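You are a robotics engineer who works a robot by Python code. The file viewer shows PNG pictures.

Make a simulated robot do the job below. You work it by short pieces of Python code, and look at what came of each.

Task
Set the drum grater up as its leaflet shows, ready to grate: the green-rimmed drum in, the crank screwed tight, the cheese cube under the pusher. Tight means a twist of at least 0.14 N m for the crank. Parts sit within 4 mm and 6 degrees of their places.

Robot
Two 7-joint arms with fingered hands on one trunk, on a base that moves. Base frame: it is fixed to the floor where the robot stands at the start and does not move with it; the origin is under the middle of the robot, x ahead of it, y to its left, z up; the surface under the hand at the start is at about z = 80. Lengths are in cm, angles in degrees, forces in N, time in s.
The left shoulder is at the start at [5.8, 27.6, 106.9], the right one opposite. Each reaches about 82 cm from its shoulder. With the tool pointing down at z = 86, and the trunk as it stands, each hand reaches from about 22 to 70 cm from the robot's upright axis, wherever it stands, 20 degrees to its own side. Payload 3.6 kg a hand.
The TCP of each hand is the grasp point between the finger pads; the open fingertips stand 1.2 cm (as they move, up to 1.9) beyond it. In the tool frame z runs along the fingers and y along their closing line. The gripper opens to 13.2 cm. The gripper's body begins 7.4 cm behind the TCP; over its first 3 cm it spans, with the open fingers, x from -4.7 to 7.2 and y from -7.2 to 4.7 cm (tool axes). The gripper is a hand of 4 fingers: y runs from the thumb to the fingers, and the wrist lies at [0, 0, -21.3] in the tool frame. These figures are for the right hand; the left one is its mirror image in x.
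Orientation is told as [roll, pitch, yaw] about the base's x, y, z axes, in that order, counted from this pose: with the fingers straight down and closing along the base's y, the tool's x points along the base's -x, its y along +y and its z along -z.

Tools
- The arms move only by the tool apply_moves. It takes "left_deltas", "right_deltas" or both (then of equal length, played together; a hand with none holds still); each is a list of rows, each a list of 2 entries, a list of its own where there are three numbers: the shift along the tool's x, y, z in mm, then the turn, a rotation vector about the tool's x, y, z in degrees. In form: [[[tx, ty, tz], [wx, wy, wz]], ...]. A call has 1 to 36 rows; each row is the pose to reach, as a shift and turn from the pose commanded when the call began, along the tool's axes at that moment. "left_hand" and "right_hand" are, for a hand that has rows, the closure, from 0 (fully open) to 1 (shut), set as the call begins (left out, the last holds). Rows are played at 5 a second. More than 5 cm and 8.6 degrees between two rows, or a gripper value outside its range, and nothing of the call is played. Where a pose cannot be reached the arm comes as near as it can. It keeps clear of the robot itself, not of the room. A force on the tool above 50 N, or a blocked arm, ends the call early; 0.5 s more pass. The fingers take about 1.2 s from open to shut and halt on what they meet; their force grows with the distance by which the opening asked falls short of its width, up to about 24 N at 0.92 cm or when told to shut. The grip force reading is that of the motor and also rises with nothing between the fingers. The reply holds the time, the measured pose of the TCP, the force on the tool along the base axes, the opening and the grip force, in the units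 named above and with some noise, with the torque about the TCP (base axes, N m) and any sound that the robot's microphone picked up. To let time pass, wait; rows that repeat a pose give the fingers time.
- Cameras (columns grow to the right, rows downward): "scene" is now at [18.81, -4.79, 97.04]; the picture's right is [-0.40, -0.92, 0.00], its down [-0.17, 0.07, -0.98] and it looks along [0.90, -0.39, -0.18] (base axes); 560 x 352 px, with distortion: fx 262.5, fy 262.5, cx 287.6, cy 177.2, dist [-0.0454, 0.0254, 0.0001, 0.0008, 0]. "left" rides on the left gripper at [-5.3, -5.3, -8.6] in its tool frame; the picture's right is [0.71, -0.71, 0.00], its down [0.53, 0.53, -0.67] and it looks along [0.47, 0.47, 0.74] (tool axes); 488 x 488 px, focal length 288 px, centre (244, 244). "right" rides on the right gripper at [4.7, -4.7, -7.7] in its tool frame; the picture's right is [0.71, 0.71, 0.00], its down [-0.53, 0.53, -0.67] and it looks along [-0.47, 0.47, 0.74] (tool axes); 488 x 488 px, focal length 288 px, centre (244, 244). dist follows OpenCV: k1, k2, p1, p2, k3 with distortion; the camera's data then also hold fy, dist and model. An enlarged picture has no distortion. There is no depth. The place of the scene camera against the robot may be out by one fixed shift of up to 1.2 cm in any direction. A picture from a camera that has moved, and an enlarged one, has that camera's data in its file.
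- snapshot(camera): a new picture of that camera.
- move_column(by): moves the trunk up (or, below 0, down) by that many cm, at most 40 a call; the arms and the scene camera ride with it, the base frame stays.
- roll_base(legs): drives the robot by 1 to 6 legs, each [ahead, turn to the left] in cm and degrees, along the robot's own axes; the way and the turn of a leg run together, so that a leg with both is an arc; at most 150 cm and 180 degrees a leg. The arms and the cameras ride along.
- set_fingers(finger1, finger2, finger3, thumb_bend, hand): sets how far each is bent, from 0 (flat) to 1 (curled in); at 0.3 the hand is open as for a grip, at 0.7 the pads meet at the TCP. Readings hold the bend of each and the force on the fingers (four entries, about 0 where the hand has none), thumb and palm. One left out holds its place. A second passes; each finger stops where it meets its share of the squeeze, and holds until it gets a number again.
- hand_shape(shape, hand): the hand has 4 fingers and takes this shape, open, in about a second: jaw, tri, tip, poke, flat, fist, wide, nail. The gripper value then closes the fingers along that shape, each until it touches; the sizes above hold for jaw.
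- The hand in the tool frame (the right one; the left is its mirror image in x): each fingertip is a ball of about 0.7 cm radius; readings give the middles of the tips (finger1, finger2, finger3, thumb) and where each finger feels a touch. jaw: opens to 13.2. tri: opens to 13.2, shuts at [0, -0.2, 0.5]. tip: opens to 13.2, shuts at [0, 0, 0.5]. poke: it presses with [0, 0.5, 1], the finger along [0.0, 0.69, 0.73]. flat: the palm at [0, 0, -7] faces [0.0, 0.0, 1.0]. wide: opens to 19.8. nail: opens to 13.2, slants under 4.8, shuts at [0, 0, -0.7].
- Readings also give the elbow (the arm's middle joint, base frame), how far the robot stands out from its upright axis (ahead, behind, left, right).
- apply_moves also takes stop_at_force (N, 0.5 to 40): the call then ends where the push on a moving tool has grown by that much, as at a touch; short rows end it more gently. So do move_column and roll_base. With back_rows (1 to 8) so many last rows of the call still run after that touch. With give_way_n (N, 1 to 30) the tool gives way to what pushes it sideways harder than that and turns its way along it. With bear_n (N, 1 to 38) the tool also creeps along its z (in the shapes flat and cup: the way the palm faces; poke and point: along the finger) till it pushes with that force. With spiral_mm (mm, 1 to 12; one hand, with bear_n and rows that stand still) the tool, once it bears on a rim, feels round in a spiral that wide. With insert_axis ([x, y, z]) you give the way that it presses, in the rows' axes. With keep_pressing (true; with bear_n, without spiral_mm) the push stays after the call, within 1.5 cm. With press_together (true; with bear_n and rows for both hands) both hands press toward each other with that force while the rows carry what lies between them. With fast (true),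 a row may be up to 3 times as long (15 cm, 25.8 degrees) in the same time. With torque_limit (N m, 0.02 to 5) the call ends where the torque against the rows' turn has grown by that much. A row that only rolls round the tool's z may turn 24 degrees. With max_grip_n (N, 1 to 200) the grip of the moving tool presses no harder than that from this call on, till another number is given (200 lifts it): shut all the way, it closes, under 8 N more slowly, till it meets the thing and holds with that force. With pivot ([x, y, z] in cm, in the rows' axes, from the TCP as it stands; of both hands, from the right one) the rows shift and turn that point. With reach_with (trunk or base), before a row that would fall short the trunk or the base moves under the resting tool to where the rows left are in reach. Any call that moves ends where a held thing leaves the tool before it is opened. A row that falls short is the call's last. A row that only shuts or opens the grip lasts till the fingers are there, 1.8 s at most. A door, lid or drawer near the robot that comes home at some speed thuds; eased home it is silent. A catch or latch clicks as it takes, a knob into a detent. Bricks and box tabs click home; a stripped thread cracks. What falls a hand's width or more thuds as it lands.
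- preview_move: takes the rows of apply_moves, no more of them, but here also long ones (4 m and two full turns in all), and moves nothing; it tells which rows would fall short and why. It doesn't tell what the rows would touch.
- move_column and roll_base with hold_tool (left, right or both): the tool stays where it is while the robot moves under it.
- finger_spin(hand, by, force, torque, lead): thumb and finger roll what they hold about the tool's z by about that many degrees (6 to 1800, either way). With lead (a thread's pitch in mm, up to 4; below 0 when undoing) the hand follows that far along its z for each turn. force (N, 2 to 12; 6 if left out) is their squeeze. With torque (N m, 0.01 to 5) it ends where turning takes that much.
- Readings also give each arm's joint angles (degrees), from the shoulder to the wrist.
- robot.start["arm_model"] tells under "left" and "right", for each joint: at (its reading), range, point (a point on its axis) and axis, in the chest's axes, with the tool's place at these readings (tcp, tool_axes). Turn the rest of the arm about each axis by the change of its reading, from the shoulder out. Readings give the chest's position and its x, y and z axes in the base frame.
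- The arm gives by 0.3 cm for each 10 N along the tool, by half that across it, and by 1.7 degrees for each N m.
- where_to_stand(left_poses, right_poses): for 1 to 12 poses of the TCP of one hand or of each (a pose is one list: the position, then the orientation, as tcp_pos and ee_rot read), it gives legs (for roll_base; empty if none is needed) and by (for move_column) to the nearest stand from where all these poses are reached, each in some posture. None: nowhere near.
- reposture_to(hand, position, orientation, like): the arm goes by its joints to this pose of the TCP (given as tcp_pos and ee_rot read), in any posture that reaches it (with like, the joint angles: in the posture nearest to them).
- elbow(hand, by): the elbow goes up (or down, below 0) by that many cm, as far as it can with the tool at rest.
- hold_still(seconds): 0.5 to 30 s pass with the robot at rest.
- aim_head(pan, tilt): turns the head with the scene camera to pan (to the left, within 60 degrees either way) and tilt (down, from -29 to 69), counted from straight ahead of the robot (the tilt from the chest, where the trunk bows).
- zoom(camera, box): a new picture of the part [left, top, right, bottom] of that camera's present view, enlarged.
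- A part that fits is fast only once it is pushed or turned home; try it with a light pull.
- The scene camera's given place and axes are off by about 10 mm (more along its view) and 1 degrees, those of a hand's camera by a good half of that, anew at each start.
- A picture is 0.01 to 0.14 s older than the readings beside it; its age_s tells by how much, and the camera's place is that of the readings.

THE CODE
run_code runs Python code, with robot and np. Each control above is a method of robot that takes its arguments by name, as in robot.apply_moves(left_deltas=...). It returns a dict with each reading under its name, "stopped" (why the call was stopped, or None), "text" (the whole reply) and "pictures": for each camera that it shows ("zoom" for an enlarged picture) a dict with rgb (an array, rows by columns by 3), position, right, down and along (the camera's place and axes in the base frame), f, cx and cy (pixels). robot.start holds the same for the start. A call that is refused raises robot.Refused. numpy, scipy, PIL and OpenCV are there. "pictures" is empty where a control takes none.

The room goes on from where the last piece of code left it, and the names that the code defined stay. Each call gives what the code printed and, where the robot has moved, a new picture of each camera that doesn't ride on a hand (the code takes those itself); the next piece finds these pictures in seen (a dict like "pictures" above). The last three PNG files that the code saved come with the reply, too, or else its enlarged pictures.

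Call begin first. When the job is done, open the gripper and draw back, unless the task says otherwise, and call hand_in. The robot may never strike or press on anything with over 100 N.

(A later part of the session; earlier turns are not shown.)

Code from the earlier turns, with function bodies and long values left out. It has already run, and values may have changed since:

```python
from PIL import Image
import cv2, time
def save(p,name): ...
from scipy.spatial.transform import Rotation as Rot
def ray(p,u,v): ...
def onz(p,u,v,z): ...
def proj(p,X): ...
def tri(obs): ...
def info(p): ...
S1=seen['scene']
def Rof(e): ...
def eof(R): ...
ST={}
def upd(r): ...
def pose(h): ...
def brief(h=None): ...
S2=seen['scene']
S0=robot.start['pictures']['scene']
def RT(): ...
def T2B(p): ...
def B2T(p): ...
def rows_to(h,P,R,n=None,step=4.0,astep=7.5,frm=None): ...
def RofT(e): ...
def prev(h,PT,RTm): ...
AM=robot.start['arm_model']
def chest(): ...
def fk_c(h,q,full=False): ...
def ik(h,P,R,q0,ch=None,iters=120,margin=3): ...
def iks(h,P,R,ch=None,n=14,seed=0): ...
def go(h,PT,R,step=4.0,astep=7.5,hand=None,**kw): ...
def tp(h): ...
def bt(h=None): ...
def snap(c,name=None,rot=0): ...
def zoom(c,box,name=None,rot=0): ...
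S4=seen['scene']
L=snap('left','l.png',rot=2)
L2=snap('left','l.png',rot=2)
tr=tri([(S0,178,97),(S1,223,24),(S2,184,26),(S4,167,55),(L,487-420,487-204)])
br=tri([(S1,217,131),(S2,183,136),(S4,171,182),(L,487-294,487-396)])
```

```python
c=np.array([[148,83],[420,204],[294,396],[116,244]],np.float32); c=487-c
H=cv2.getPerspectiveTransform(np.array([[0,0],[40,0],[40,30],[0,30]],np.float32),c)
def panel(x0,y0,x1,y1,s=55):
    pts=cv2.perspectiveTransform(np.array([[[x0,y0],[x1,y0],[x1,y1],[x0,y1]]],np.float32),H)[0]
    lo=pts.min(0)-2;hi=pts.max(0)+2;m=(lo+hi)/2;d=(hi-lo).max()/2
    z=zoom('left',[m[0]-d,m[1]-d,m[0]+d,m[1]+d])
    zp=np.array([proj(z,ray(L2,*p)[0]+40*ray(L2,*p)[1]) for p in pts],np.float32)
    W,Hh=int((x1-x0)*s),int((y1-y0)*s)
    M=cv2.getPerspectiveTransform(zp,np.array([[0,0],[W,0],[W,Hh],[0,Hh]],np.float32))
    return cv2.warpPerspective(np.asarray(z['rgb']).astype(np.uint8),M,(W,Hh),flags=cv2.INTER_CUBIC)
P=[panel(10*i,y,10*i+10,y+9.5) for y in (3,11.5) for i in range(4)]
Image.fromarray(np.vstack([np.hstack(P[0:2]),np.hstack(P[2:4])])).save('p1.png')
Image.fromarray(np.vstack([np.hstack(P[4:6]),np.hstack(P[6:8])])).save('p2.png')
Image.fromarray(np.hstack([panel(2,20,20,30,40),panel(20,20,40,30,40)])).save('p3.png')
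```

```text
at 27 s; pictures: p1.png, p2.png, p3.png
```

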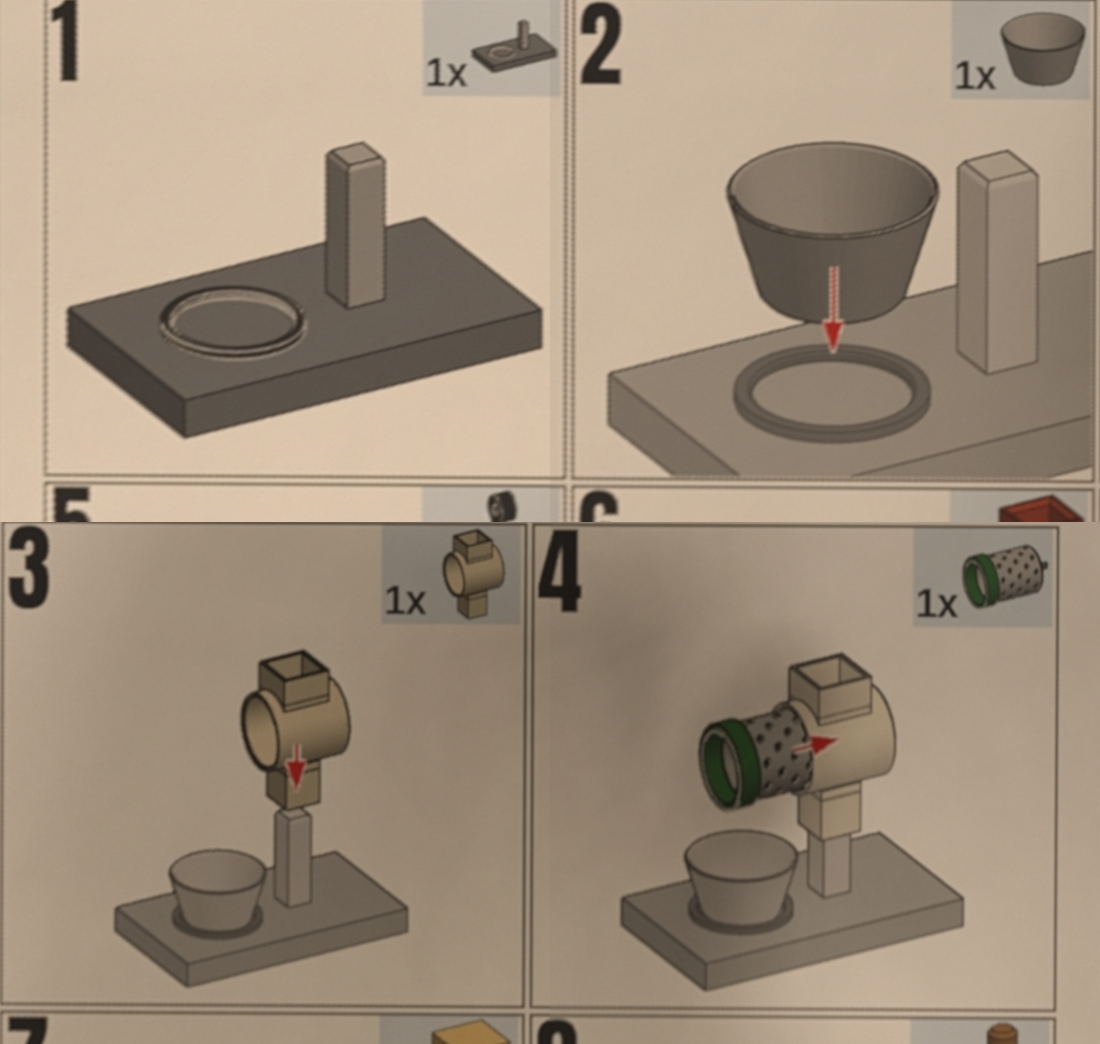

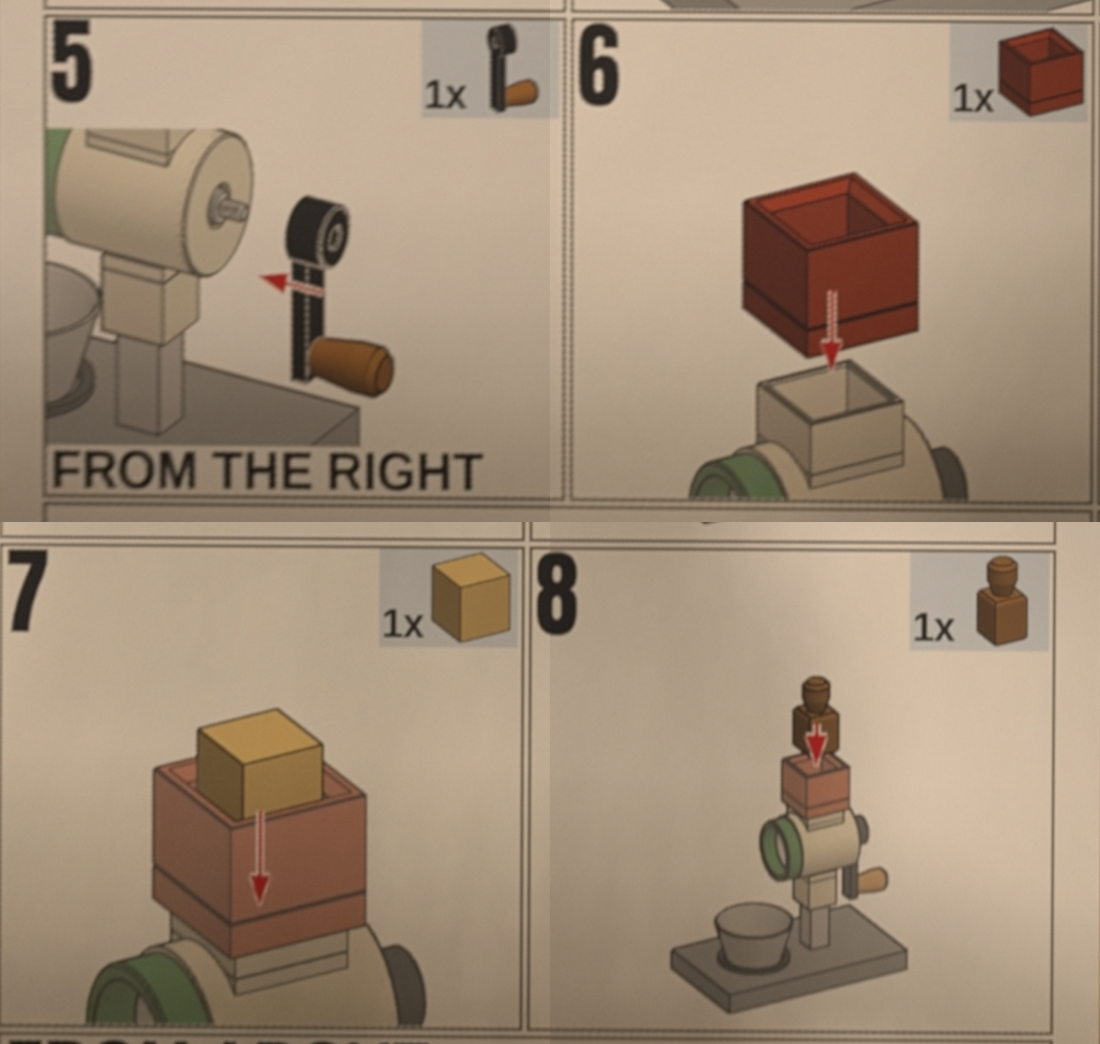

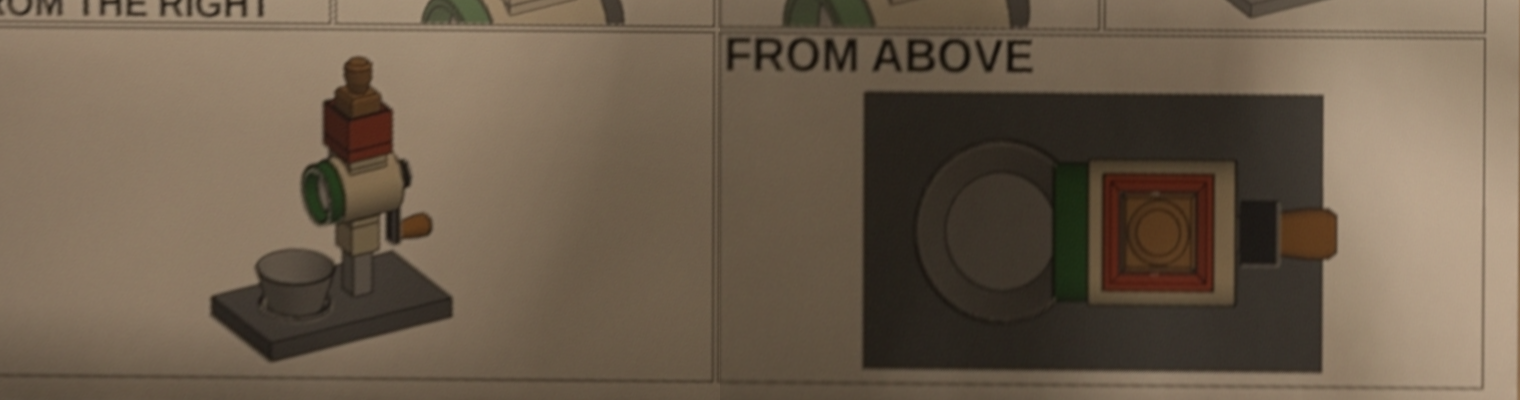

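```python
CAL={'left':[],'right':[],'scene':[]}
def camtool(h,p):
    P,R=pose(h); Rc=np.array([p['right'],p['down'],p['along']]).T
    return R.T@(np.array(p['position'])-P), R.T@Rc
print(camtool('left',L2))
CT={'left':(np.array([-5.3,-5.3,-8.6]),np.array([[.7071,-.7071,0],[.526,.526,-.668],[.472,.472,.744]]).T),'right':(np.array([4.7,-4.7,-7.7]),np.array([[.7071,.7071,0],[-.526,.526,-.668],[-.472,.472,.744]]).T)}
def follow(h,PT,R,q0=None,frm=None,ch=None,verbose=False):
    p0,Rc=frm if frm is not None else pose(h); q=np.array(ST[h+'_joint angles'] if q0 is None else q0,float)
    P=T2B(PT); w=Rot.from_matrix(Rc.T@R).as_rotvec(); n=int(max(1,np.linalg.norm(P-p0)/4,np.degrees(np.linalg.norm(w))/10))
    worst=0
    for i in range(1,n+1):
        q,e,pts=ik(h,p0+(P-p0)*i/n,Rc@Rot.from_rotvec(w*i/n).as_matrix(),q,ch,iters=30); worst=max(worst,e[0],e[1]/3)
    return q,worst,pts
def lookpose(h,camT,tgtT,roll):
    a=np.array(tgtT,float)-camT; a/=np.linalg.norm(a)
    r=np.cross([0,0,1.],a); r/=np.linalg.norm(r); d=np.cross(a,r)   # upside-down picture for roll 0
    Rc=RT()@np.array([r,d,a]).T@Rot.from_euler('z',roll,degrees=True).as_matrix()
    t,Rt=CT[h]; U,_,V=np.linalg.svd(Rt); Rt=U@V
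    R=Rc@Rt.T; return B2T(T2B(camT)-R@t),R
cand=[((48,48,120),(64,60,93),0),((42,40,118),(64,60,93),30),((42,45,120),(62,58,90),-30),((44,58,120),(64,62,93),-50),((40,36,112),(64,58,93),-10),((50,34,118),(64,58,90),20),((55,40,122),(62,55,88),0),((50,30,120),(60,45,85),-35)]
q=None;frm=None
for c,t,ro in cand:
    P,R=lookpose('left',np.array(c,float),t,ro); q,w,pts=follow('left',P,R,q,frm); frm=(T2B(P),R); print(P,eof(RT().T@R),q,round(w,2))
```

```text
(array([-5.32, -5.19, -8.57]), array([[ 0.71,  0.53,  0.47],
       [-0.71,  0.53,  0.47],
       [ 0.  , -0.67,  0.74]]))
[ 53.32  51.99 110.73] [ -3.81  -3.8  -98.  ] [  63.68   79.83  -60.87  100.72  -81.47   89.09 -152.85] 0.0
[ 48.34  45.87 110.55] [ -13.76   18.39 -116.13] [  72.91   67.02  -69.9   118.07  -94.44  107.7  -137.92] 0.02
[ 47.9   48.74 110.98] [  8.09 -17.83 -80.1 ] [  50.71   98.91  -55.5   124.57  -78.09   59.17 -130.69] 0.0
[ 50.68  59.21 110.83] [ 10.21 -29.97 -86.81] [  11.04   90.43  -12.94   96.78  -62.11   70.97 -169.  ] 0.0
[ 47.22  42.58 106.11] [ 18.5    5.94 -85.12] [  42.14   67.66  -44.78  137.2  -121.12   98.31 -105.36] 0.0
[ 53.94  40.87 109.79] [ -9.21  10.57 -90.73] [  65.01   53.72  -54.11   99.2   -95.75  112.   -123.4 ] 0.0
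[ 57.05  44.39 111.67] [-11.43 -11.21 -68.89] [  56.28   62.29  -40.68   90.17  -83.87   99.52 -121.96] 0.0
[ 52.91  34.19 109.8 ] [ -2.31 -24.09 -48.86] [  46.63   63.24  -39.23  122.21 -102.     78.76  -77.2 ] 0.0
at 27 s; pictures: none, as the robot has not moved
```

```python
go('left',[58,46,117],RofT([0,0,-92]))
def calshot(h):
    upd(robot.hold_still(seconds=0.5))
    p=snap(h); CAL[h].append(p); return p
for c,t,ro in cand:
    P,R=lookpose('left',np.array(c,float),t,ro)
    r=go('left',P,R)
    if r['stopped']: break
    calshot('left'); print(tp('left'),ST['left_joint angles'])
def sheet(ps,name,n=4,rot=2):
    ims=[np.rot90(np.asarray(p['rgb']).astype(np.uint8),rot) for p in ps]
    while len(ims)%n: ims.append(np.zeros_like(ims[0]))
    Image.fromarray(np.vstack([np.hstack(ims[i:i+n]) for i in range(0,len(ims),n)])).save(name)
sheet(CAL['left'],'c.png')
```

```text
(array([ 53.43,  51.84, 110.61]), array([ -3.8,  -3.9, -97.8])) [63.9, 79.8, -61.0, 100.8, -81.3, 89.0, -152.4]
(array([ 48.41,  45.8 , 110.61]), array([ -13.8,   18.4, -116.3])) [76.5, 67.8, -74.1, 118.1, -93.1, 105.3, -137.9]
(array([ 47.89,  48.8 , 111.01]), array([  7.9, -17.8, -80. ])) [56.3, 99.9, -61.8, 124.8, -77.2, 58.1, -131.3]
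(array([ 50.53,  59.23, 110.84]), array([ 10.2, -30. , -86.9])) [13.1, 94.3, -18.4, 97.3, -57.9, 67.5, -171.2]
(array([ 47.3 ,  42.74, 106.05]), array([ 18.6,   6. , -85.1])) [43.0, 68.6, -45.7, 137.6, -120.7, 97.6, -104.9]
(array([ 53.82,  40.88, 109.73]), array([ -9.3,  10.4, -90.6])) [68.3, 55.8, -59.4, 99.7, -92.7, 108.2, -122.7]
(array([ 57.32,  44.32, 111.72]), array([-11.4, -11.2, -69.1])) [63.1, 66.7, -52.2, 90.1, -77.7, 93.1, -123.3]
(array([ 52.8 ,  34.16, 109.7 ]), array([ -2.4, -23.9, -48.6])) [55.2, 69.3, -50.9, 122.9, -98.2, 70.3, -75.0]
at 44 s; pictures: scene, c.png
```

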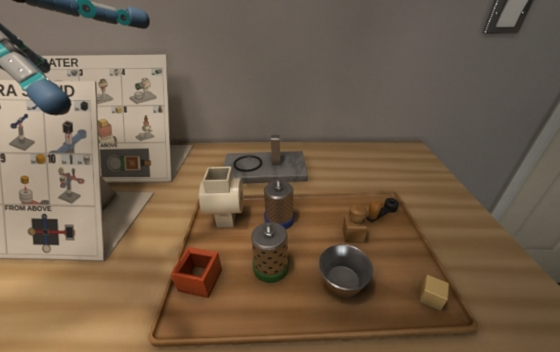

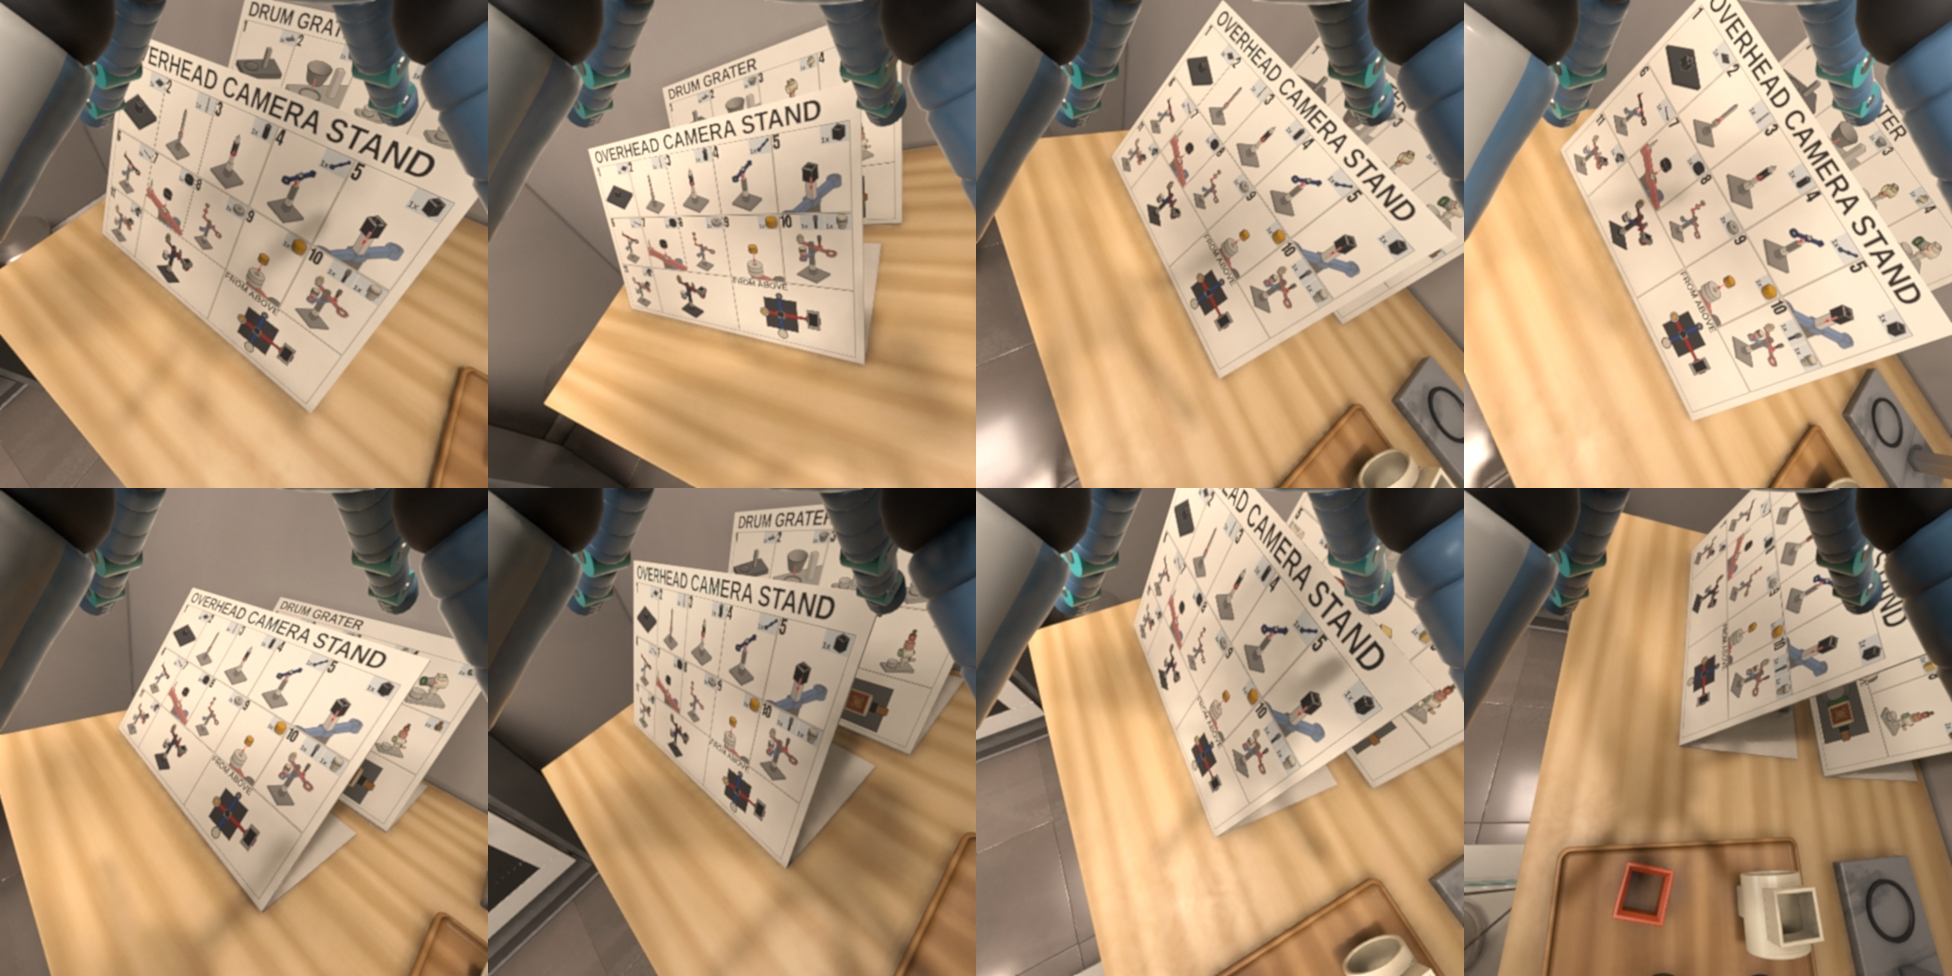

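```python
go('left',[42,62,122],RofT([0,0,-40])); bt('left')
upd(robot.hand_shape(shape='wide',hand='right'))
candR=[((44,26,120),(64,58,93),0),((42,30,118),(64,58,93),30),((45,22,116),(62,55,90),-30),((42,36,118),(64,60,93),-45),((40,28,110),(64,58,93),10),((52,28,116),(64,56,90),35),((50,32,120),(62,52,88),0),((46,24,122),(58,42,85),-20)]
q=None;frm=None
for c,t,ro in candR:
    P,R=lookpose('right',np.array(c,float),t,ro); q,w,pts=follow('right',P,R,q,frm); frm=(T2B(P),R); print(P,eof(RT().T@R),q,round(w,2))
```

```text
left T [ 42.16  62.2  122.13] [  0.2  -0.1 -39.9] F [-0.31 -0.27  0.5 ] Tq [-0.01  0.02 -0.01] w 19.54 ff [0.1, 0.0, 0.0, 0.1, 0.1, 0.0] 
   q [50.2, 114.5, -42.4, 113.8, -66.4, 89.4, -109.9] elb [ 14.1   69.56 142.56]
t 46.4 stopped None base [10.11 12.49] -0.5 chest [ 10.12  12.53 129.82]
[ 48.32  32.92 113.92] [ 8.91 -8.81 12.31] [115.37  -2.98 -90.21  61.59 -68.15  64.92 160.69] 0.01
[ 47.    36.53 112.02] [ 23.45  10.82 -11.2 ] [ 116.04   -3.91 -101.8    58.24  -37.67   47.35  169.  ] 0.02
[ 48.86  29.27 110.03] [-11.75 -23.07  40.43] [ 136.64   -7.29 -115.56   79.34  -64.9    41.22  154.51] 0.0
[ 47.5   41.79 111.7 ] [-25.17 -23.83  39.45] [ 117.11  -20.    -85.03   49.95 -101.88   76.24  156.95] 5.3
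[ 45.73  35.22 105.71] [23.64 -9.82 -1.74] [  60.83  -17.95  -48.43   74.21 -144.41   88.79  168.98] 2.84
[ 54.9   35.06 109.27] [20.14 16.69 -0.1 ] [ 98.04 -20.   -64.46   9.02 -71.97  80.19 137.95] 2.24
[ 53.    37.   111.67] [-4.13  4.11 13.89] [110.76 -20.   -80.04   9.02 -73.57  88.42 133.97] 9.83
[ 48.81  28.1  113.13] [-16.28   2.07  27.31] [116.09 -17.7  -92.16  35.88 -68.54  93.67 134.42] 1.72
at 47 s; pictures: scene
```

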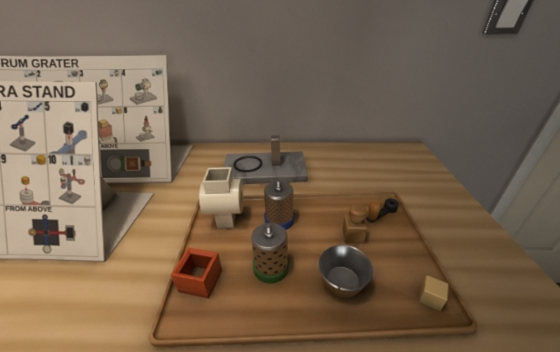

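```python
def reachable(h,PT,R):
    r=robot.preview_move(**{h+'_deltas':rows_to(h,T2B(PT),R)}); t=r['text'].split('\n')[0]
    ok=t.startswith('every row is in reach')
    if not ok: print('  preview:',t[:400])
    return ok
candR=[((46,12,120),(64,55,93),0),((44,22,118),(64,58,93),-10),((44,20,118),(64,58,93),25),((45,18,116),(62,55,90),-35),((44,22,110),(64,58,93),0),((50,20,112),(64,56,92),25),((52,18,116),(62,52,88),-15),((48,16,122),(58,40,85),-25)]
for c,t,ro in candR:
    P,R=lookpose('right',np.array(c,float),t,ro)
    if not reachable('right',P,R): continue
    r=go('right',P,R)
    if r['stopped']: break
    calshot('right'); print(tp('right'),ST['right_joint angles'])
sheet(CAL['right'],'c.png')
```

```text
(array([ 49.56,  20.02, 114.83]), array([ 12.7, -12.8,  20.9])) [92.1, 22.2, -70.0, 96.8, -94.2, 76.5, 160.8]
(array([ 48.25,  29.61, 112.65]), array([  6.1, -17.6,  21.2])) [99.4, 3.2, -74.6, 80.4, -100.6, 76.8, 165.9]
(array([ 47.78,  27.7 , 112.67]), array([25.4,  4.8,  2.3])) [77.2, 5.2, -53.5, 81.4, -101.4, 83.7, 172.5]
(array([ 48.66,  25.48, 110.47]), array([-14.6, -26.8,  47. ])) [91.1, 4.9, -75.4, 94.9, -123.3, 87.9, 154.3]
(array([ 48.42,  30.2 , 105.91]), array([ 18.5, -18. ,  13. ])) [76.8, 1.3, -67.4, 83.8, -121.9, 75.1, 167.7]
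(array([ 53.21,  28.5 , 107.1 ]), array([28.2,  3.3,  9.1])) [75.4, 1.2, -55.0, 62.4, -99.5, 76.9, 148.8]
(array([ 54.25,  25.45, 109.71]), array([ -1.9, -14.4,  39.1])) [87.9, 2.9, -67.3, 71.3, -109.5, 85.2, 134.4]
(array([ 50.34,  21.15, 113.5 ]), array([-17. ,  -3.5,  42.5])) [95.9, 2.4, -69.6, 76.1, -103.6, 102.9, 137.8]
at 65 s; pictures: scene, c.png
```

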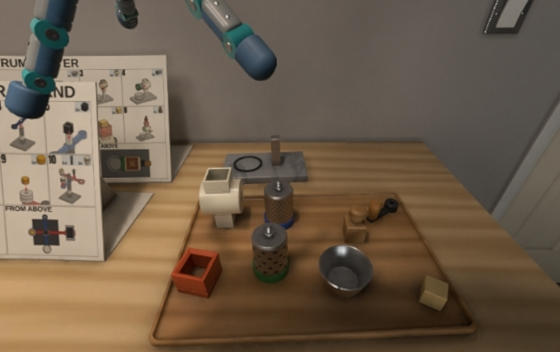

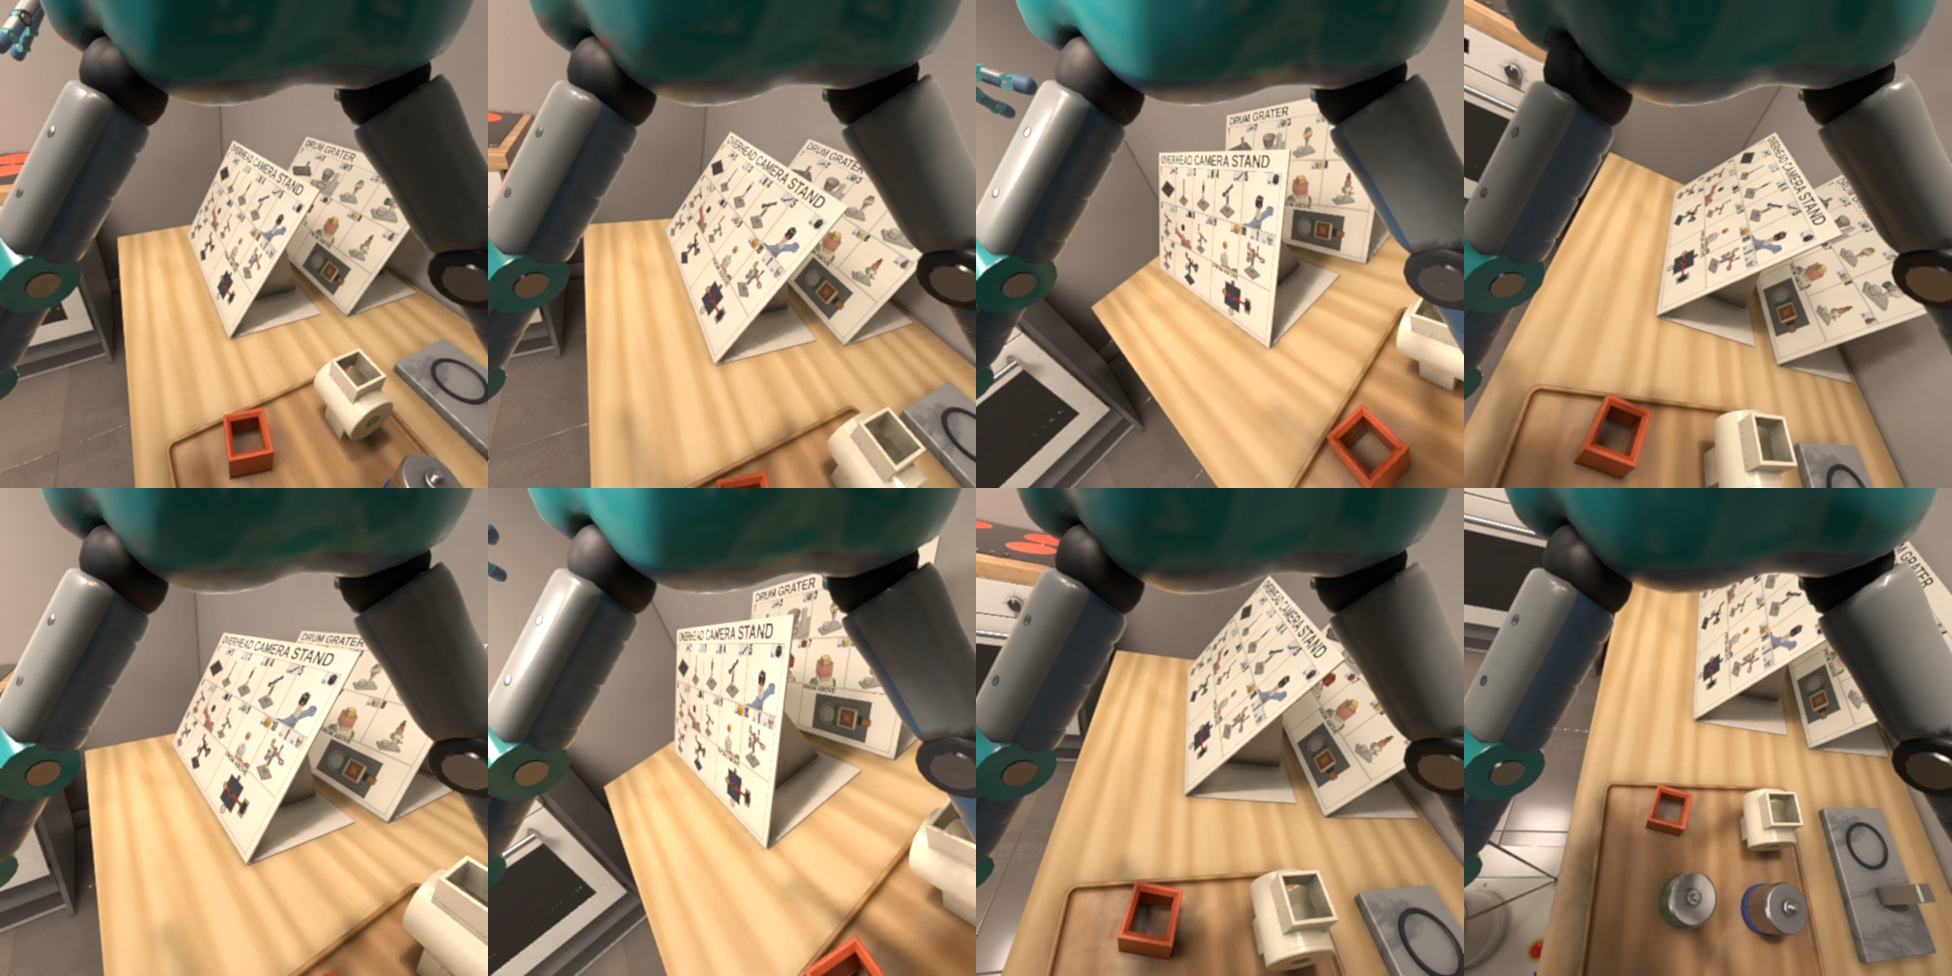

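```python
go('right',[48,-12,116],RofT([0,0,20])); bt('right')
for pan,tilt in [(45,25),(20,35),(58,45),(35,10),(15,15),(30,48)]:
    upd(robot.aim_head(pan=pan,tilt=tilt)); calshot('scene')
upd(robot.aim_head(pan=0,tilt=35))
A=CAL['left']
def up(p,u,v): return (p,487-u,487-v)
TRc=tri([up(A[0],477,191),up(A[1],861-488,93),up(A[4],433,652-488),up(A[5],878-488,589-488)])
BRc=tri([up(A[0],311,411),up(A[1],864-488,364),up(A[2],1221-976,377),up(A[3],1695-1464,420),up(A[4],261,910-488),up(A[5],787-488,865-488)])
BLc=tri([up(A[0],104,236),up(A[1],632-488,308),up(A[2],1114-976,158),up(A[3],1562-1464,151),up(A[4],120,726-488)])
TLc=tri([up(A[1],589-488,149),up(A[2],1222-976,1),up(A[4],192,589-488),up(A[5],634-488,562-488)])
for x in (TLc,TRc,BRc,BLc): print(B2T(x[0]),x[1])
O=BLc[0]; ex=BRc[0]-O; Wl=np.linalg.norm(ex); ex/=Wl; ey=TRc[0]-BRc[0]; ey-=ex*(ex@ey); Hl=np.linalg.norm(ey); ey/=Hl; print(Wl,Hl)
SC=16
gx,gy=np.meshgrid(np.arange(int(Wl*SC))/SC,np.arange(int(Hl*SC))[::-1]/SC)
G3=O+gx[...,None]*ex+gy[...,None]*ey
def rect(p):
    uv=proj(p,G3.reshape(-1,3)).reshape(*gx.shape,2).astype(np.float32)
    return cv2.remap(cv2.cvtColor(np.asarray(p['rgb']).astype(np.uint8),cv2.COLOR_RGB2GRAY),uv[...,0],uv[...,1],cv2.INTER_CUBIC),uv
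Image.fromarray(np.vstack([np.hstack([rect(CAL[k][i])[0] for k in CAL]) for i in (1,2)])).save('c.png')
```

```text
right T [ 48.05 -11.94 116.01] [ 0.2  0.  20.3] F [ 0.5  -0.98  0.3 ] Tq [ 0.02 -0.02 -0.02] w 19.52 ff [0.1, 0.0, 0.0, 0.0, 0.0, 0.1] 
   q [77.6, 67.5, -61.2, 120.4, -81.1, 94.3, 139.2] elb [ 35.41 -37.77 134.74]
t 66.9 stopped None base [10.12 12.5 ] -0.5 chest [ 10.07  12.65 129.81]
[ 73.97  86.28 106.17] [0.13, 0.35, 0.08, 0.15]
[ 69.84  43.25 106.92] [1.01, 0.87, 0.74, 0.98]
[56.61 43.9  80.43] [0.09, 0.52, 0.19, 0.37, 0.26, 0.21]
[58.49 85.68 80.65] [0.32, 0.57, 0.36, 0.41, 0.22]
41.83233176954584 29.61461169971527
at 80 s; pictures: scene
```

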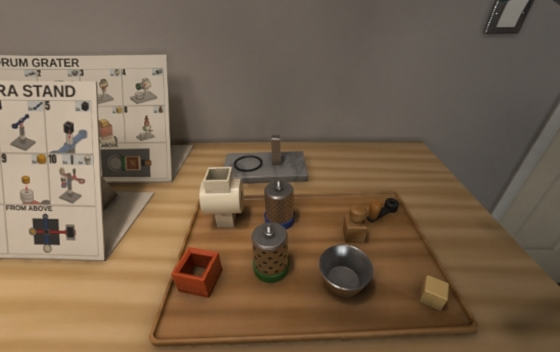

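```python
ey=TLc[0]-BLc[0]; ey-=ex*(ex@ey); Hl=np.linalg.norm(ey); ey/=Hl; print(Wl,Hl)
gx,gy=np.meshgrid(np.arange(int(Wl*SC))/SC,np.arange(int(Hl*SC))[::-1]/SC)
G3=O+gx[...,None]*ex+gy[...,None]*ey
print({k:len(v) for k,v in CAL.items()})
Image.fromarray(np.vstack([np.hstack([rect(CAL[k][i])[0] for k in CAL]) for i in (1,2)])).convert('RGB').resize((1500,716)).save('c2.png')
```

```text
41.83233176954584 29.822596475965792
{'left': 8, 'right': 8, 'scene': 6}
at 80 s; pictures: c2.png
```

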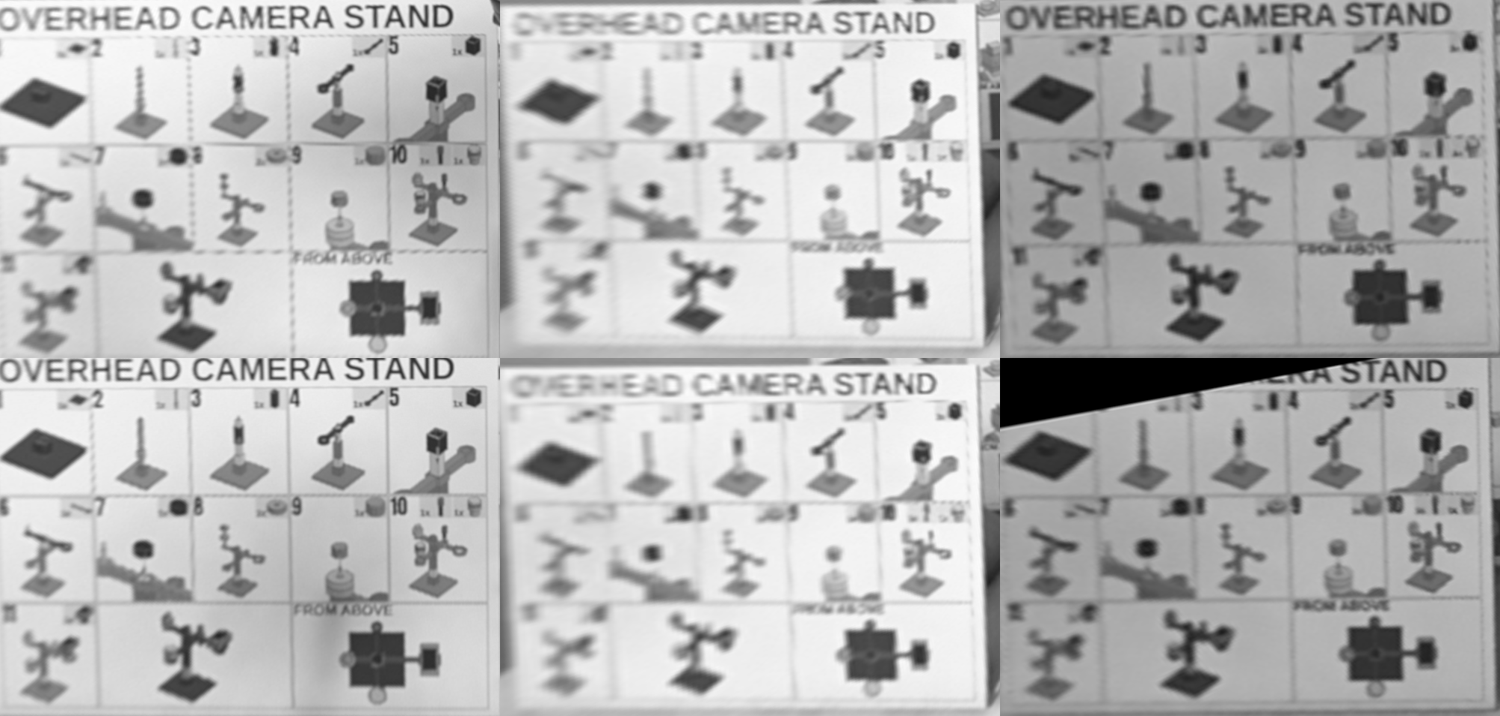

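```python
from scipy.optimize import least_squares
def hp(im): 
    f=im.astype(np.float32); return cv2.GaussianBlur(f,(0,0),1.6)/(cv2.GaussianBlur(f,(0,0),14)+5)
ref=hp(rect(CAL['left'][3])[0])
pts=cv2.goodFeaturesToTrack(ref,70,0.03,26,blockSize=15)[:,0].round().astype(int)
hw=24
pts=[p for p in pts if hw<p[0]<ref.shape[1]-hw-12 and hw<p[1]<ref.shape[0]-hw]
OBS=[]
for k in CAL:
  for i,p in enumerate(CAL[k]):
    im,uv=rect(p); f=cv2.copyMakeBorder(hp(im),80,80,80,80,cv2.BORDER_CONSTANT,value=1); ms=[]
    for j,(x,y) in enumerate(pts):
        t=ref[y-hw:y+hw+1,x-hw:x+hw+1]; s=36
        w=f[y+80-hw-s:y+80+hw+s+1,x+80-hw-s:x+80+hw+s+1]
        c=cv2.matchTemplate(w,t,cv2.TM_CCOEFF_NORMED); _,mx,_,(a,b)=cv2.minMaxLoc(c)
        if mx<0.8 or not(0<a<2*s and 0<b<2*s): continue
        da=(c[b,a-1]-c[b,a+1])/(2*(c[b,a-1]-2*c[b,a]+c[b,a+1])); db=(c[b-1,a]-c[b+1,a])/(2*(c[b-1,a]-2*c[b,a]+c[b+1,a]))
        ms.append((j,x,y,x+a-s+da,y+b-s+db))
    ms=np.array(ms)
    if len(ms)<8: print(k,i,'few',len(ms)); continue
    Hh,inl=cv2.findHomography(ms[:,1:3],ms[:,3:5],cv2.RANSAC,2.0); ms=ms[inl[:,0]>0]
    for j,x,y,xx,yy in ms:
        X=O+xx/SC*ex+(gx.shape[0]-1-yy)/SC*ey; OBS.append((k,i,int(j),proj(p,X)))
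    print(k,i,len(ms),end='; ')
X0=np.array([O+x/SC*ex+(gx.shape[0]-1-y)/SC*ey for x,y in pts])
def corr(p,c):
    Rc=np.array([p['right'],p['down'],p['along']]).T; U,_,V=np.linalg.svd(Rc); Rc=U@V
    R2=Rc@Rot.from_rotvec(c[3:6],degrees=True).as_matrix()
    q=dict(p); q['position']=np.array(p['position'])+Rc@c[:3]; q['right'],q['down'],q['along']=R2.T
    return q
keys=list(CAL); views=[(k,i) for k in keys for i in range(len(CAL[k]))]
grp={v:([o[2] for o in OBS if o[:2]==v],np.array([o[3] for o in OBS if o[:2]==v])) for v in views}
views=[v for v in views if len(grp[v][0])]
n=len(pts); rx,ry=gx.shape[1],gx.shape[0]
def planeX(pp):
    R=Rot.from_rotvec(pp[3:6],degrees=True).as_matrix()
    a=(X0-O)@ex; b=(X0-O)@ey
    return a,b,R
def res(x):
    cs=x[:18].reshape(3,6); dv=x[18:18+6*len(views)].reshape(-1,6); X=X0+x[18+6*len(views):].reshape(-1,3)
    out=[]
    for (k,i),d in zip(views,dv):
        js,uv=grp[(k,i)]; out.append(((proj(corr(CAL[k][i],cs[keys.index(k)]+d),X[js])-uv)/0.3).ravel())
    out.append((dv/np.array([.05]*3+[.07]*3)).ravel()); out.append((cs/np.array([[.5]*3+[.7]*3]*2+[[1.]*3+[1.]*3])).ravel())
    out.append((X-X0).ravel()/3)
    return np.concatenate(out)
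t0=time.time()
sol=least_squares(res,np.zeros(18+6*len(views)+3*n),loss='soft_l1',f_scale=2,max_nfev=15)
CC=dict(zip(keys,sol.x[:18].reshape(3,6))); print(time.time()-t0,CC)
cov=np.linalg.inv(sol.jac.T@sol.jac); print(np.sqrt(np.diag(cov))[:18].reshape(3,6))
print('rms px',np.sqrt(np.mean(sol.fun[:2*len(OBS)]**2))*0.3); print(sol.x[18:18+6*len(views)].reshape(-1,6))
```

```text
left 0 49; left 1 49; left 2 49; left 3 49; left 4 49; left 5 49; left 6 47; left 7 37; right 0 42; right 1 46; right 2 46; right 3 45; right 4 47; right 5 38; right 6 33; right 7 26; scene 0 49; scene 1 49; scene 2 46; scene 3 49; scene 4 49; scene 5 38; 7.493381023406982 {'left': array([-0.16, -0.04,  0.65, -0.35,  0.16,  0.03]), 'right': array([-0.44, -0.2 , -2.46, -0.15,  0.39,  0.32]), 'scene': array([-0.21,  0.14, -0.43, -0.01,  0.02,  0.36])}
[[0.07 0.06 0.08 0.07 0.07 0.08]
 [0.07 0.07 0.11 0.07 0.07 0.08]
 [0.08 0.07 0.09 0.07 0.07 0.08]]
rms px 0.1477360107921128
[[ 0.01 -0.03 -0.01 -0.03 -0.02 -0.02]
 [ 0.06  0.29  0.04 -0.17  0.09 -0.07]
 [-0.03 -0.07  0.1  -0.02 -0.02 -0.06]
 [ 0.11 -0.11  0.07  0.05 -0.04 -0.1 ]
 [-0.14  0.03  0.14 -0.04  0.02  0.02]
 [-0.    0.13  0.08 -0.1   0.07  0.11]
 [-0.1  -0.09 -0.02 -0.   -0.01  0.14]
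 [-0.01 -0.13  0.01  0.03  0.04  0.01]
 [-0.04 -0.   -0.18 -0.01  0.03  0.04]
 [-0.1  -0.05 -0.29  0.01  0.02  0.01]
 [-0.09  0.22 -0.23 -0.13 -0.   -0.01]
 [ 0.03 -0.23 -0.28  0.05  0.07  0.06]
 [-0.06  0.09 -0.25 -0.02  0.02  0.03]
 [-0.07  0.1  -0.28 -0.05  0.01  0.06]
 [ 0.02 -0.08 -0.28 -0.02  0.02  0.08]
 [ 0.05 -0.16 -0.07  0.09  0.1  -0.02]
 [-0.02  0.04 -0.08 -0.01 -0.04  0.07]
 [-0.   -0.02  0.03  0.02  0.07 -0.01]
 [-0.04  0.04 -0.08  0.01 -0.05 -0.03]
 [-0.03  0.03 -0.11 -0.03 -0.03  0.16]
 [-0.04  0.01 -0.01 -0.    0.03  0.1 ]
 [-0.   -0.03  0.03 -0.    0.07 -0.03]]
at 80 s; pictures: none, as the robot has not moved
```

```python
def corr(p,c):
    Rc=np.array([p['right'],p['down'],p['along']]).T; U,_,V=np.linalg.svd(Rc); Rc=U@V
    R2=Rc@Rot.from_rotvec(c[3:6],degrees=True).as_matrix()
    q=dict(p); q['position']=np.array(p['position'])+Rc@c[:3]; q['right'],q['down'],q['along']=R2.T
    if len(c)>6:
        q['f']=p['f']*(1+c[6]/100)
        if 'fy' in p: q['fy']=p['fy']*(1+c[6]/100)
    return q
def fit(fs):
  def res(x):
    cs=x[:21].reshape(3,7); dv=x[21:21+6*len(views)].reshape(-1,6); X=X0+x[21+6*len(views):].reshape(-1,3)
    out=[]
    for (k,i),d in zip(views,dv):
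        js,uv=grp[(k,i)]; out.append(((proj(corr(CAL[k][i],cs[keys.index(k)]+np.r_[d,0]),X[js])-uv)/0.2).ravel())
    out.append((dv/np.array([.1]*3+[.1]*3)).ravel()); out.append((cs/np.array([1,1,3,1,1,1,fs])).ravel())
    out.append((X-X0).ravel()/10)
    return np.concatenate(out)
  sol=least_squares(res,np.zeros(21+6*len(views)+3*n),max_nfev=15)
  print(sol.x[:21].reshape(3,7),sol.cost); cov=np.linalg.inv(sol.jac.T@sol.jac); print(np.sqrt(np.diag(cov))[:21].reshape(3,7))
  print('rms px',np.sqrt(np.mean(sol.fun[:2*len(OBS)]**2))*0.2); print(np.sqrt((sol.x[21:21+6*len(views)].reshape(-1,6)**2).mean(0)))
  return sol
solA=fit(0.001); solB=fit(3)
print(solA.x[21:21+6*len(views)].reshape(-1,6))
```

```text
[[ 0.13  0.05  0.92 -0.34  0.2   0.12  0.  ]
 [-0.02 -0.1  -2.5  -0.16  0.29  0.3   0.  ]
 [-1.01  0.34 -0.46  0.15  0.4   0.46 -0.  ]] 175.025522852311
[[0.07 0.07 0.11 0.07 0.07 0.09 0.  ]
 [0.08 0.08 0.11 0.07 0.07 0.09 0.  ]
 [0.08 0.08 0.12 0.08 0.08 0.09 0.  ]]
rms px 0.0785762020070569
[0.06 0.08 0.08 0.04 0.04 0.03]
[[ 0.14  0.05  0.9  -0.33  0.2   0.11  0.05]
 [-0.02 -0.1  -2.62 -0.17  0.29  0.29  0.24]
 [-1.04  0.32 -0.37  0.14  0.43  0.46 -0.2 ]] 174.09328881002003
[[0.07 0.07 0.12 0.07 0.07 0.09 0.18]
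 [0.08 0.08 0.15 0.07 0.07 0.1  0.23]
 [0.09 0.08 0.16 0.08 0.08 0.09 0.25]]
rms px 0.07829304569214604
[0.06 0.08 0.08 0.04 0.04 0.03]
[[ 0.02 -0.13 -0.08  0.06 -0.01  0.  ]
 [ 0.13  0.11 -0.04 -0.04 -0.05 -0.02]
 [-0.05  0.    0.04  0.01  0.01 -0.03]
 [ 0.03 -0.14 -0.03  0.04  0.01 -0.01]
 [-0.07  0.04  0.02 -0.   -0.03  0.06]
 [ 0.06  0.04  0.08 -0.06  0.07  0.03]
 [-0.06 -0.04  0.02 -0.01 -0.    0.04]
 [-0.07  0.11 -0.   -0.01  0.01 -0.07]
 [ 0.03 -0.02  0.05 -0.02  0.   -0.03]
 [-0.1  -0.03  0.02 -0.    0.05 -0.02]
 [ 0.02  0.17  0.05  0.01 -0.08  0.  ]
 [ 0.02 -0.12 -0.02 -0.02 -0.    0.01]
 [ 0.02  0.11  0.03  0.05 -0.03  0.03]
 [-0.02 -0.02 -0.03  0.   -0.01  0.01]
 [-0.   -0.02 -0.03 -0.08  0.03  0.06]
 [ 0.03 -0.06 -0.06  0.07  0.05 -0.06]
 [-0.05 -0.    0.   -0.02  0.02  0.01]
 [ 0.06  0.05 -0.01  0.05 -0.   -0.03]
 [-0.08 -0.11  0.21  0.01  0.04 -0.01]
 [ 0.01  0.02 -0.16 -0.05 -0.03  0.04]
 [ 0.07  0.06 -0.17 -0.01 -0.08  0.01]
 [-0.02 -0.02  0.12  0.04  0.06 -0.01]]
at 80 s; pictures: none, as the robot has not moved
```

```python
def Rhead(hd=None): return Rot.from_euler('z',ST['robot x, y, heading'][2] if hd is None else hd,degrees=True).as_matrix()
Rh0=Rhead()
def res(x):
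    cs=x[:18].reshape(3,6); sh=x[18:21]; dv=x[21:21+6*len(views)].reshape(-1,6); X=X0+x[21+6*len(views):].reshape(-1,3)
    out=[]
    for (k,i),d in zip(views,dv):
        js,uv=grp[(k,i)]; q=corr(CAL[k][i],cs[keys.index(k)]+d)
        if k=='scene': q['position']=q['position']+Rh0@sh
        out.append(((proj(q,X[js])-uv)/0.15).ravel())
    out.append((dv/np.array([.08]*3+[.06]*3)).ravel()); out.append((cs/np.array([1,1,3,1,1,1])).ravel()); out.append(sh/0.7)
    out.append((X-X0).ravel()/10)
    return np.concatenate(out)
solC=least_squares(res,np.zeros(21+6*len(views)+3*n),max_nfev=15)
CC=dict(zip(keys,solC.x[:18].reshape(3,6))); SH=solC.x[18:21]; print(CC,SH); print(solC.x[21:21+6*len(views)].reshape(-1,6)[-6:])
XL=X0+solC.x[21+6*len(views):].reshape(-1,3)
def fix(p,c,hd=None):
    q=corr(p,CC[c])
    if c=='scene': q['position']=q['position']+Rhead(hd)@SH
    # express in table frame
    for k in('position','right','down','along'): q[k]=B2T(q[k])
    q['cam']=c; return q
def snap(c,name=None,rot=0):
    p=fix(robot.snapshot(camera=c)['pictures'][c],c)
    if name: Image.fromarray(np.rot90(np.asarray(p['rgb']).astype(np.uint8),rot)).save(name)
    return p
def zoom(c,box,name=None,rot=0):
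    p=fix(robot.zoom(camera=c,box=[int(round(b)) for b in box])['pictures']['zoom'],c)
    if name: Image.fromarray(np.rot90(np.asarray(p['rgb']).astype(np.uint8),rot)).save(name)
    return p
def zat(c,X,size,name=None,rot=0,full=None):
    "enlarged picture round table point X, size in cm"
    p=full if full is not None else snap(c); uv=proj(p,X); d=(np.array(X)-p['position'])@p['along']; h=max(size*p['f']/d/2,488/12 if c!='scene' else 30)
    H,W=p['rgb'].shape[:2]; hx=h*(W/H); 
    cx=np.clip(uv[0],hx,W-hx); cy=np.clip(uv[1],h,H-h)
    return zoom(c,[cx-hx,cy-h,cx+hx,cy+h],name,rot)
V={}
upd(robot.hold_still(seconds=0.5))
V['s1']=snap('scene')
V['s1base']=zat('scene',[84,17,84],16,'a.png'); V['s1hous']=zat('scene',[68,22,85],14,'b.png'); V['s1crank']=zat('scene',[68,-6,82],12,'c.png')
```

```text
{'left': array([ 0.26, -0.  ,  0.81, -0.39,  0.17,  0.16]), 'right': array([ 0.11, -0.19, -2.67, -0.21,  0.24,  0.31]), 'scene': array([-0.72, -0.21, -0.5 ,  0.23,  0.45,  0.49])} [-0.7   0.01 -0.53]
[[-0.01 -0.01 -0.01 -0.03  0.03 -0.01]
 [ 0.02  0.01 -0.01  0.04 -0.02 -0.  ]
 [-0.02 -0.01 -0.   -0.01  0.05 -0.02]
 [ 0.01  0.   -0.01 -0.04 -0.01  0.01]
 [ 0.    0.01  0.01 -0.01 -0.05  0.02]
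 [-0.   -0.01  0.02  0.04  0.01 -0.01]]
at 80 s; pictures: scene, a.png, b.png, c.png
```

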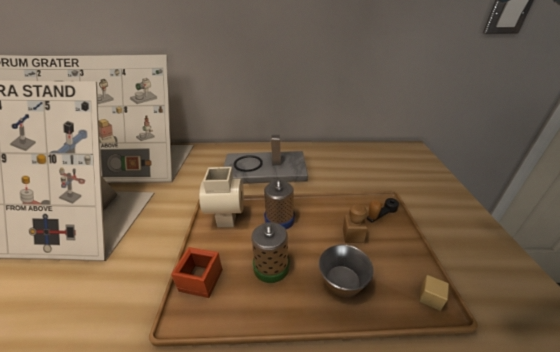

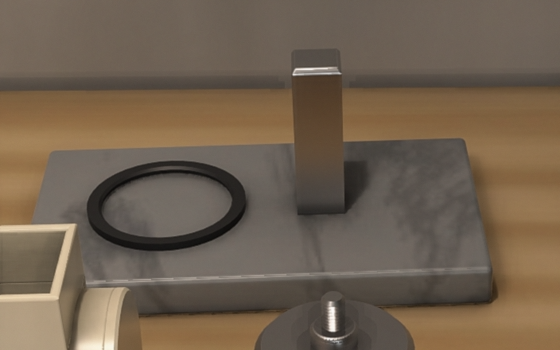

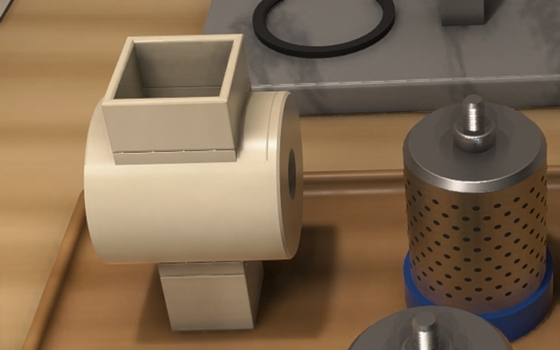

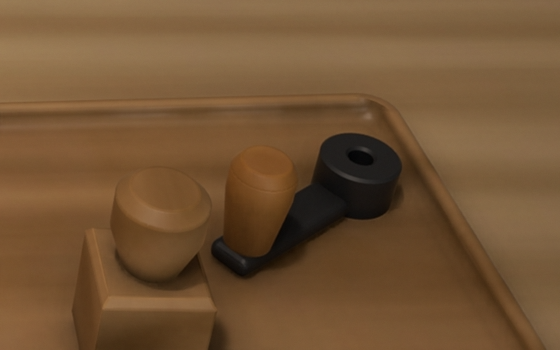

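```python
for h in('left','right'):
    t,Rt=CT[h]; U,_,Vv=np.linalg.svd(Rt); Rt=U@Vv
    CT[h]=(t+Rt@CC[h][:3],Rt@Rot.from_rotvec(CC[h][3:],degrees=True).as_matrix()); print(h,CT[h][0])
def margin(h,q):
    rg=np.array(AM[h]['range']); return float(np.min(np.minimum(q-rg[:,0],rg[:,1]-q)))
for ro in range(-180,180,30):
    P,R=lookpose('right',np.array([62,4,116.]),(66,4,80),ro); q,w,pts=follow('right',P,R); print(ro,P,eof(RT().T@R),q,round(w,2))
```

```text
left [-4.73 -5.1  -7.99]
right [ 6.14 -5.98 -9.56]
-180 [ 63.47   4.16 103.24] [-38.73  31.79 123.82] [  85.7    32.75  -99.82  104.51 -148.88   71.91   65.32] 0.0
-150 [ 63.55   4.12 103.25] [-39.93  28.68  93.38] [  88.33   20.32  -98.46   90.27 -133.89   88.31   83.6 ] 0.0
-120 [ 63.59   4.04 103.26] [-39.21  25.47  63.89] [  88.7     8.97  -95.45   66.9  -119.5    98.15   95.01] 0.01
-90 [ 63.58   3.95 103.25] [-36.88  22.98  35.02] [  88.31   -7.05  -93.65   26.58 -108.53  102.94   96.67] 0.01
-60 [ 63.53   3.87 103.25] [-33.56  21.82   6.46] [ 88.98 -11.43 -90.5    6.66 -98.82 108.02 107.99] 2.92
-30 [ 63.45   3.83 103.24] [-30.06  22.27 -22.05] [ 88.27  -4.25 -84.22   8.36 -86.6  111.01 133.21] 4.23
0 [ 63.36   3.84 103.23] [-27.19  24.21 -50.74] [ 84.47   7.45 -76.58  20.   -74.51 108.32 164.23] 4.13
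30 [ 63.29   3.88 103.22] [-25.67  27.19 -79.91] [  88.78    8.34 -144.     15.54    7.61   95.52  169.  ] 2.02
60 [ 63.25   3.96 103.22] [ -25.99   30.45 -109.89] [ 101.75   26.68 -144.     64.76   28.64   54.28  169.  ] 3.77
90 [ 63.25   4.05 103.22] [ -28.22   33.12 -140.89] [ 107.17   31.97 -144.     85.72   55.21   29.11  169.  ] 1.93
120 [ 63.3    4.13 103.22] [ -31.85   34.41 -172.73] [  88.76   47.88 -108.32   98.61 -121.38   12.64  -11.34] 0.02
150 [ 63.38   4.17 103.23] [-35.76  33.91 155.25] [  81.33   44.54  -97.71  107.62 -153.36   46.08   37.41] 0.0
at 80 s; pictures: none, as the robot has not moved
```

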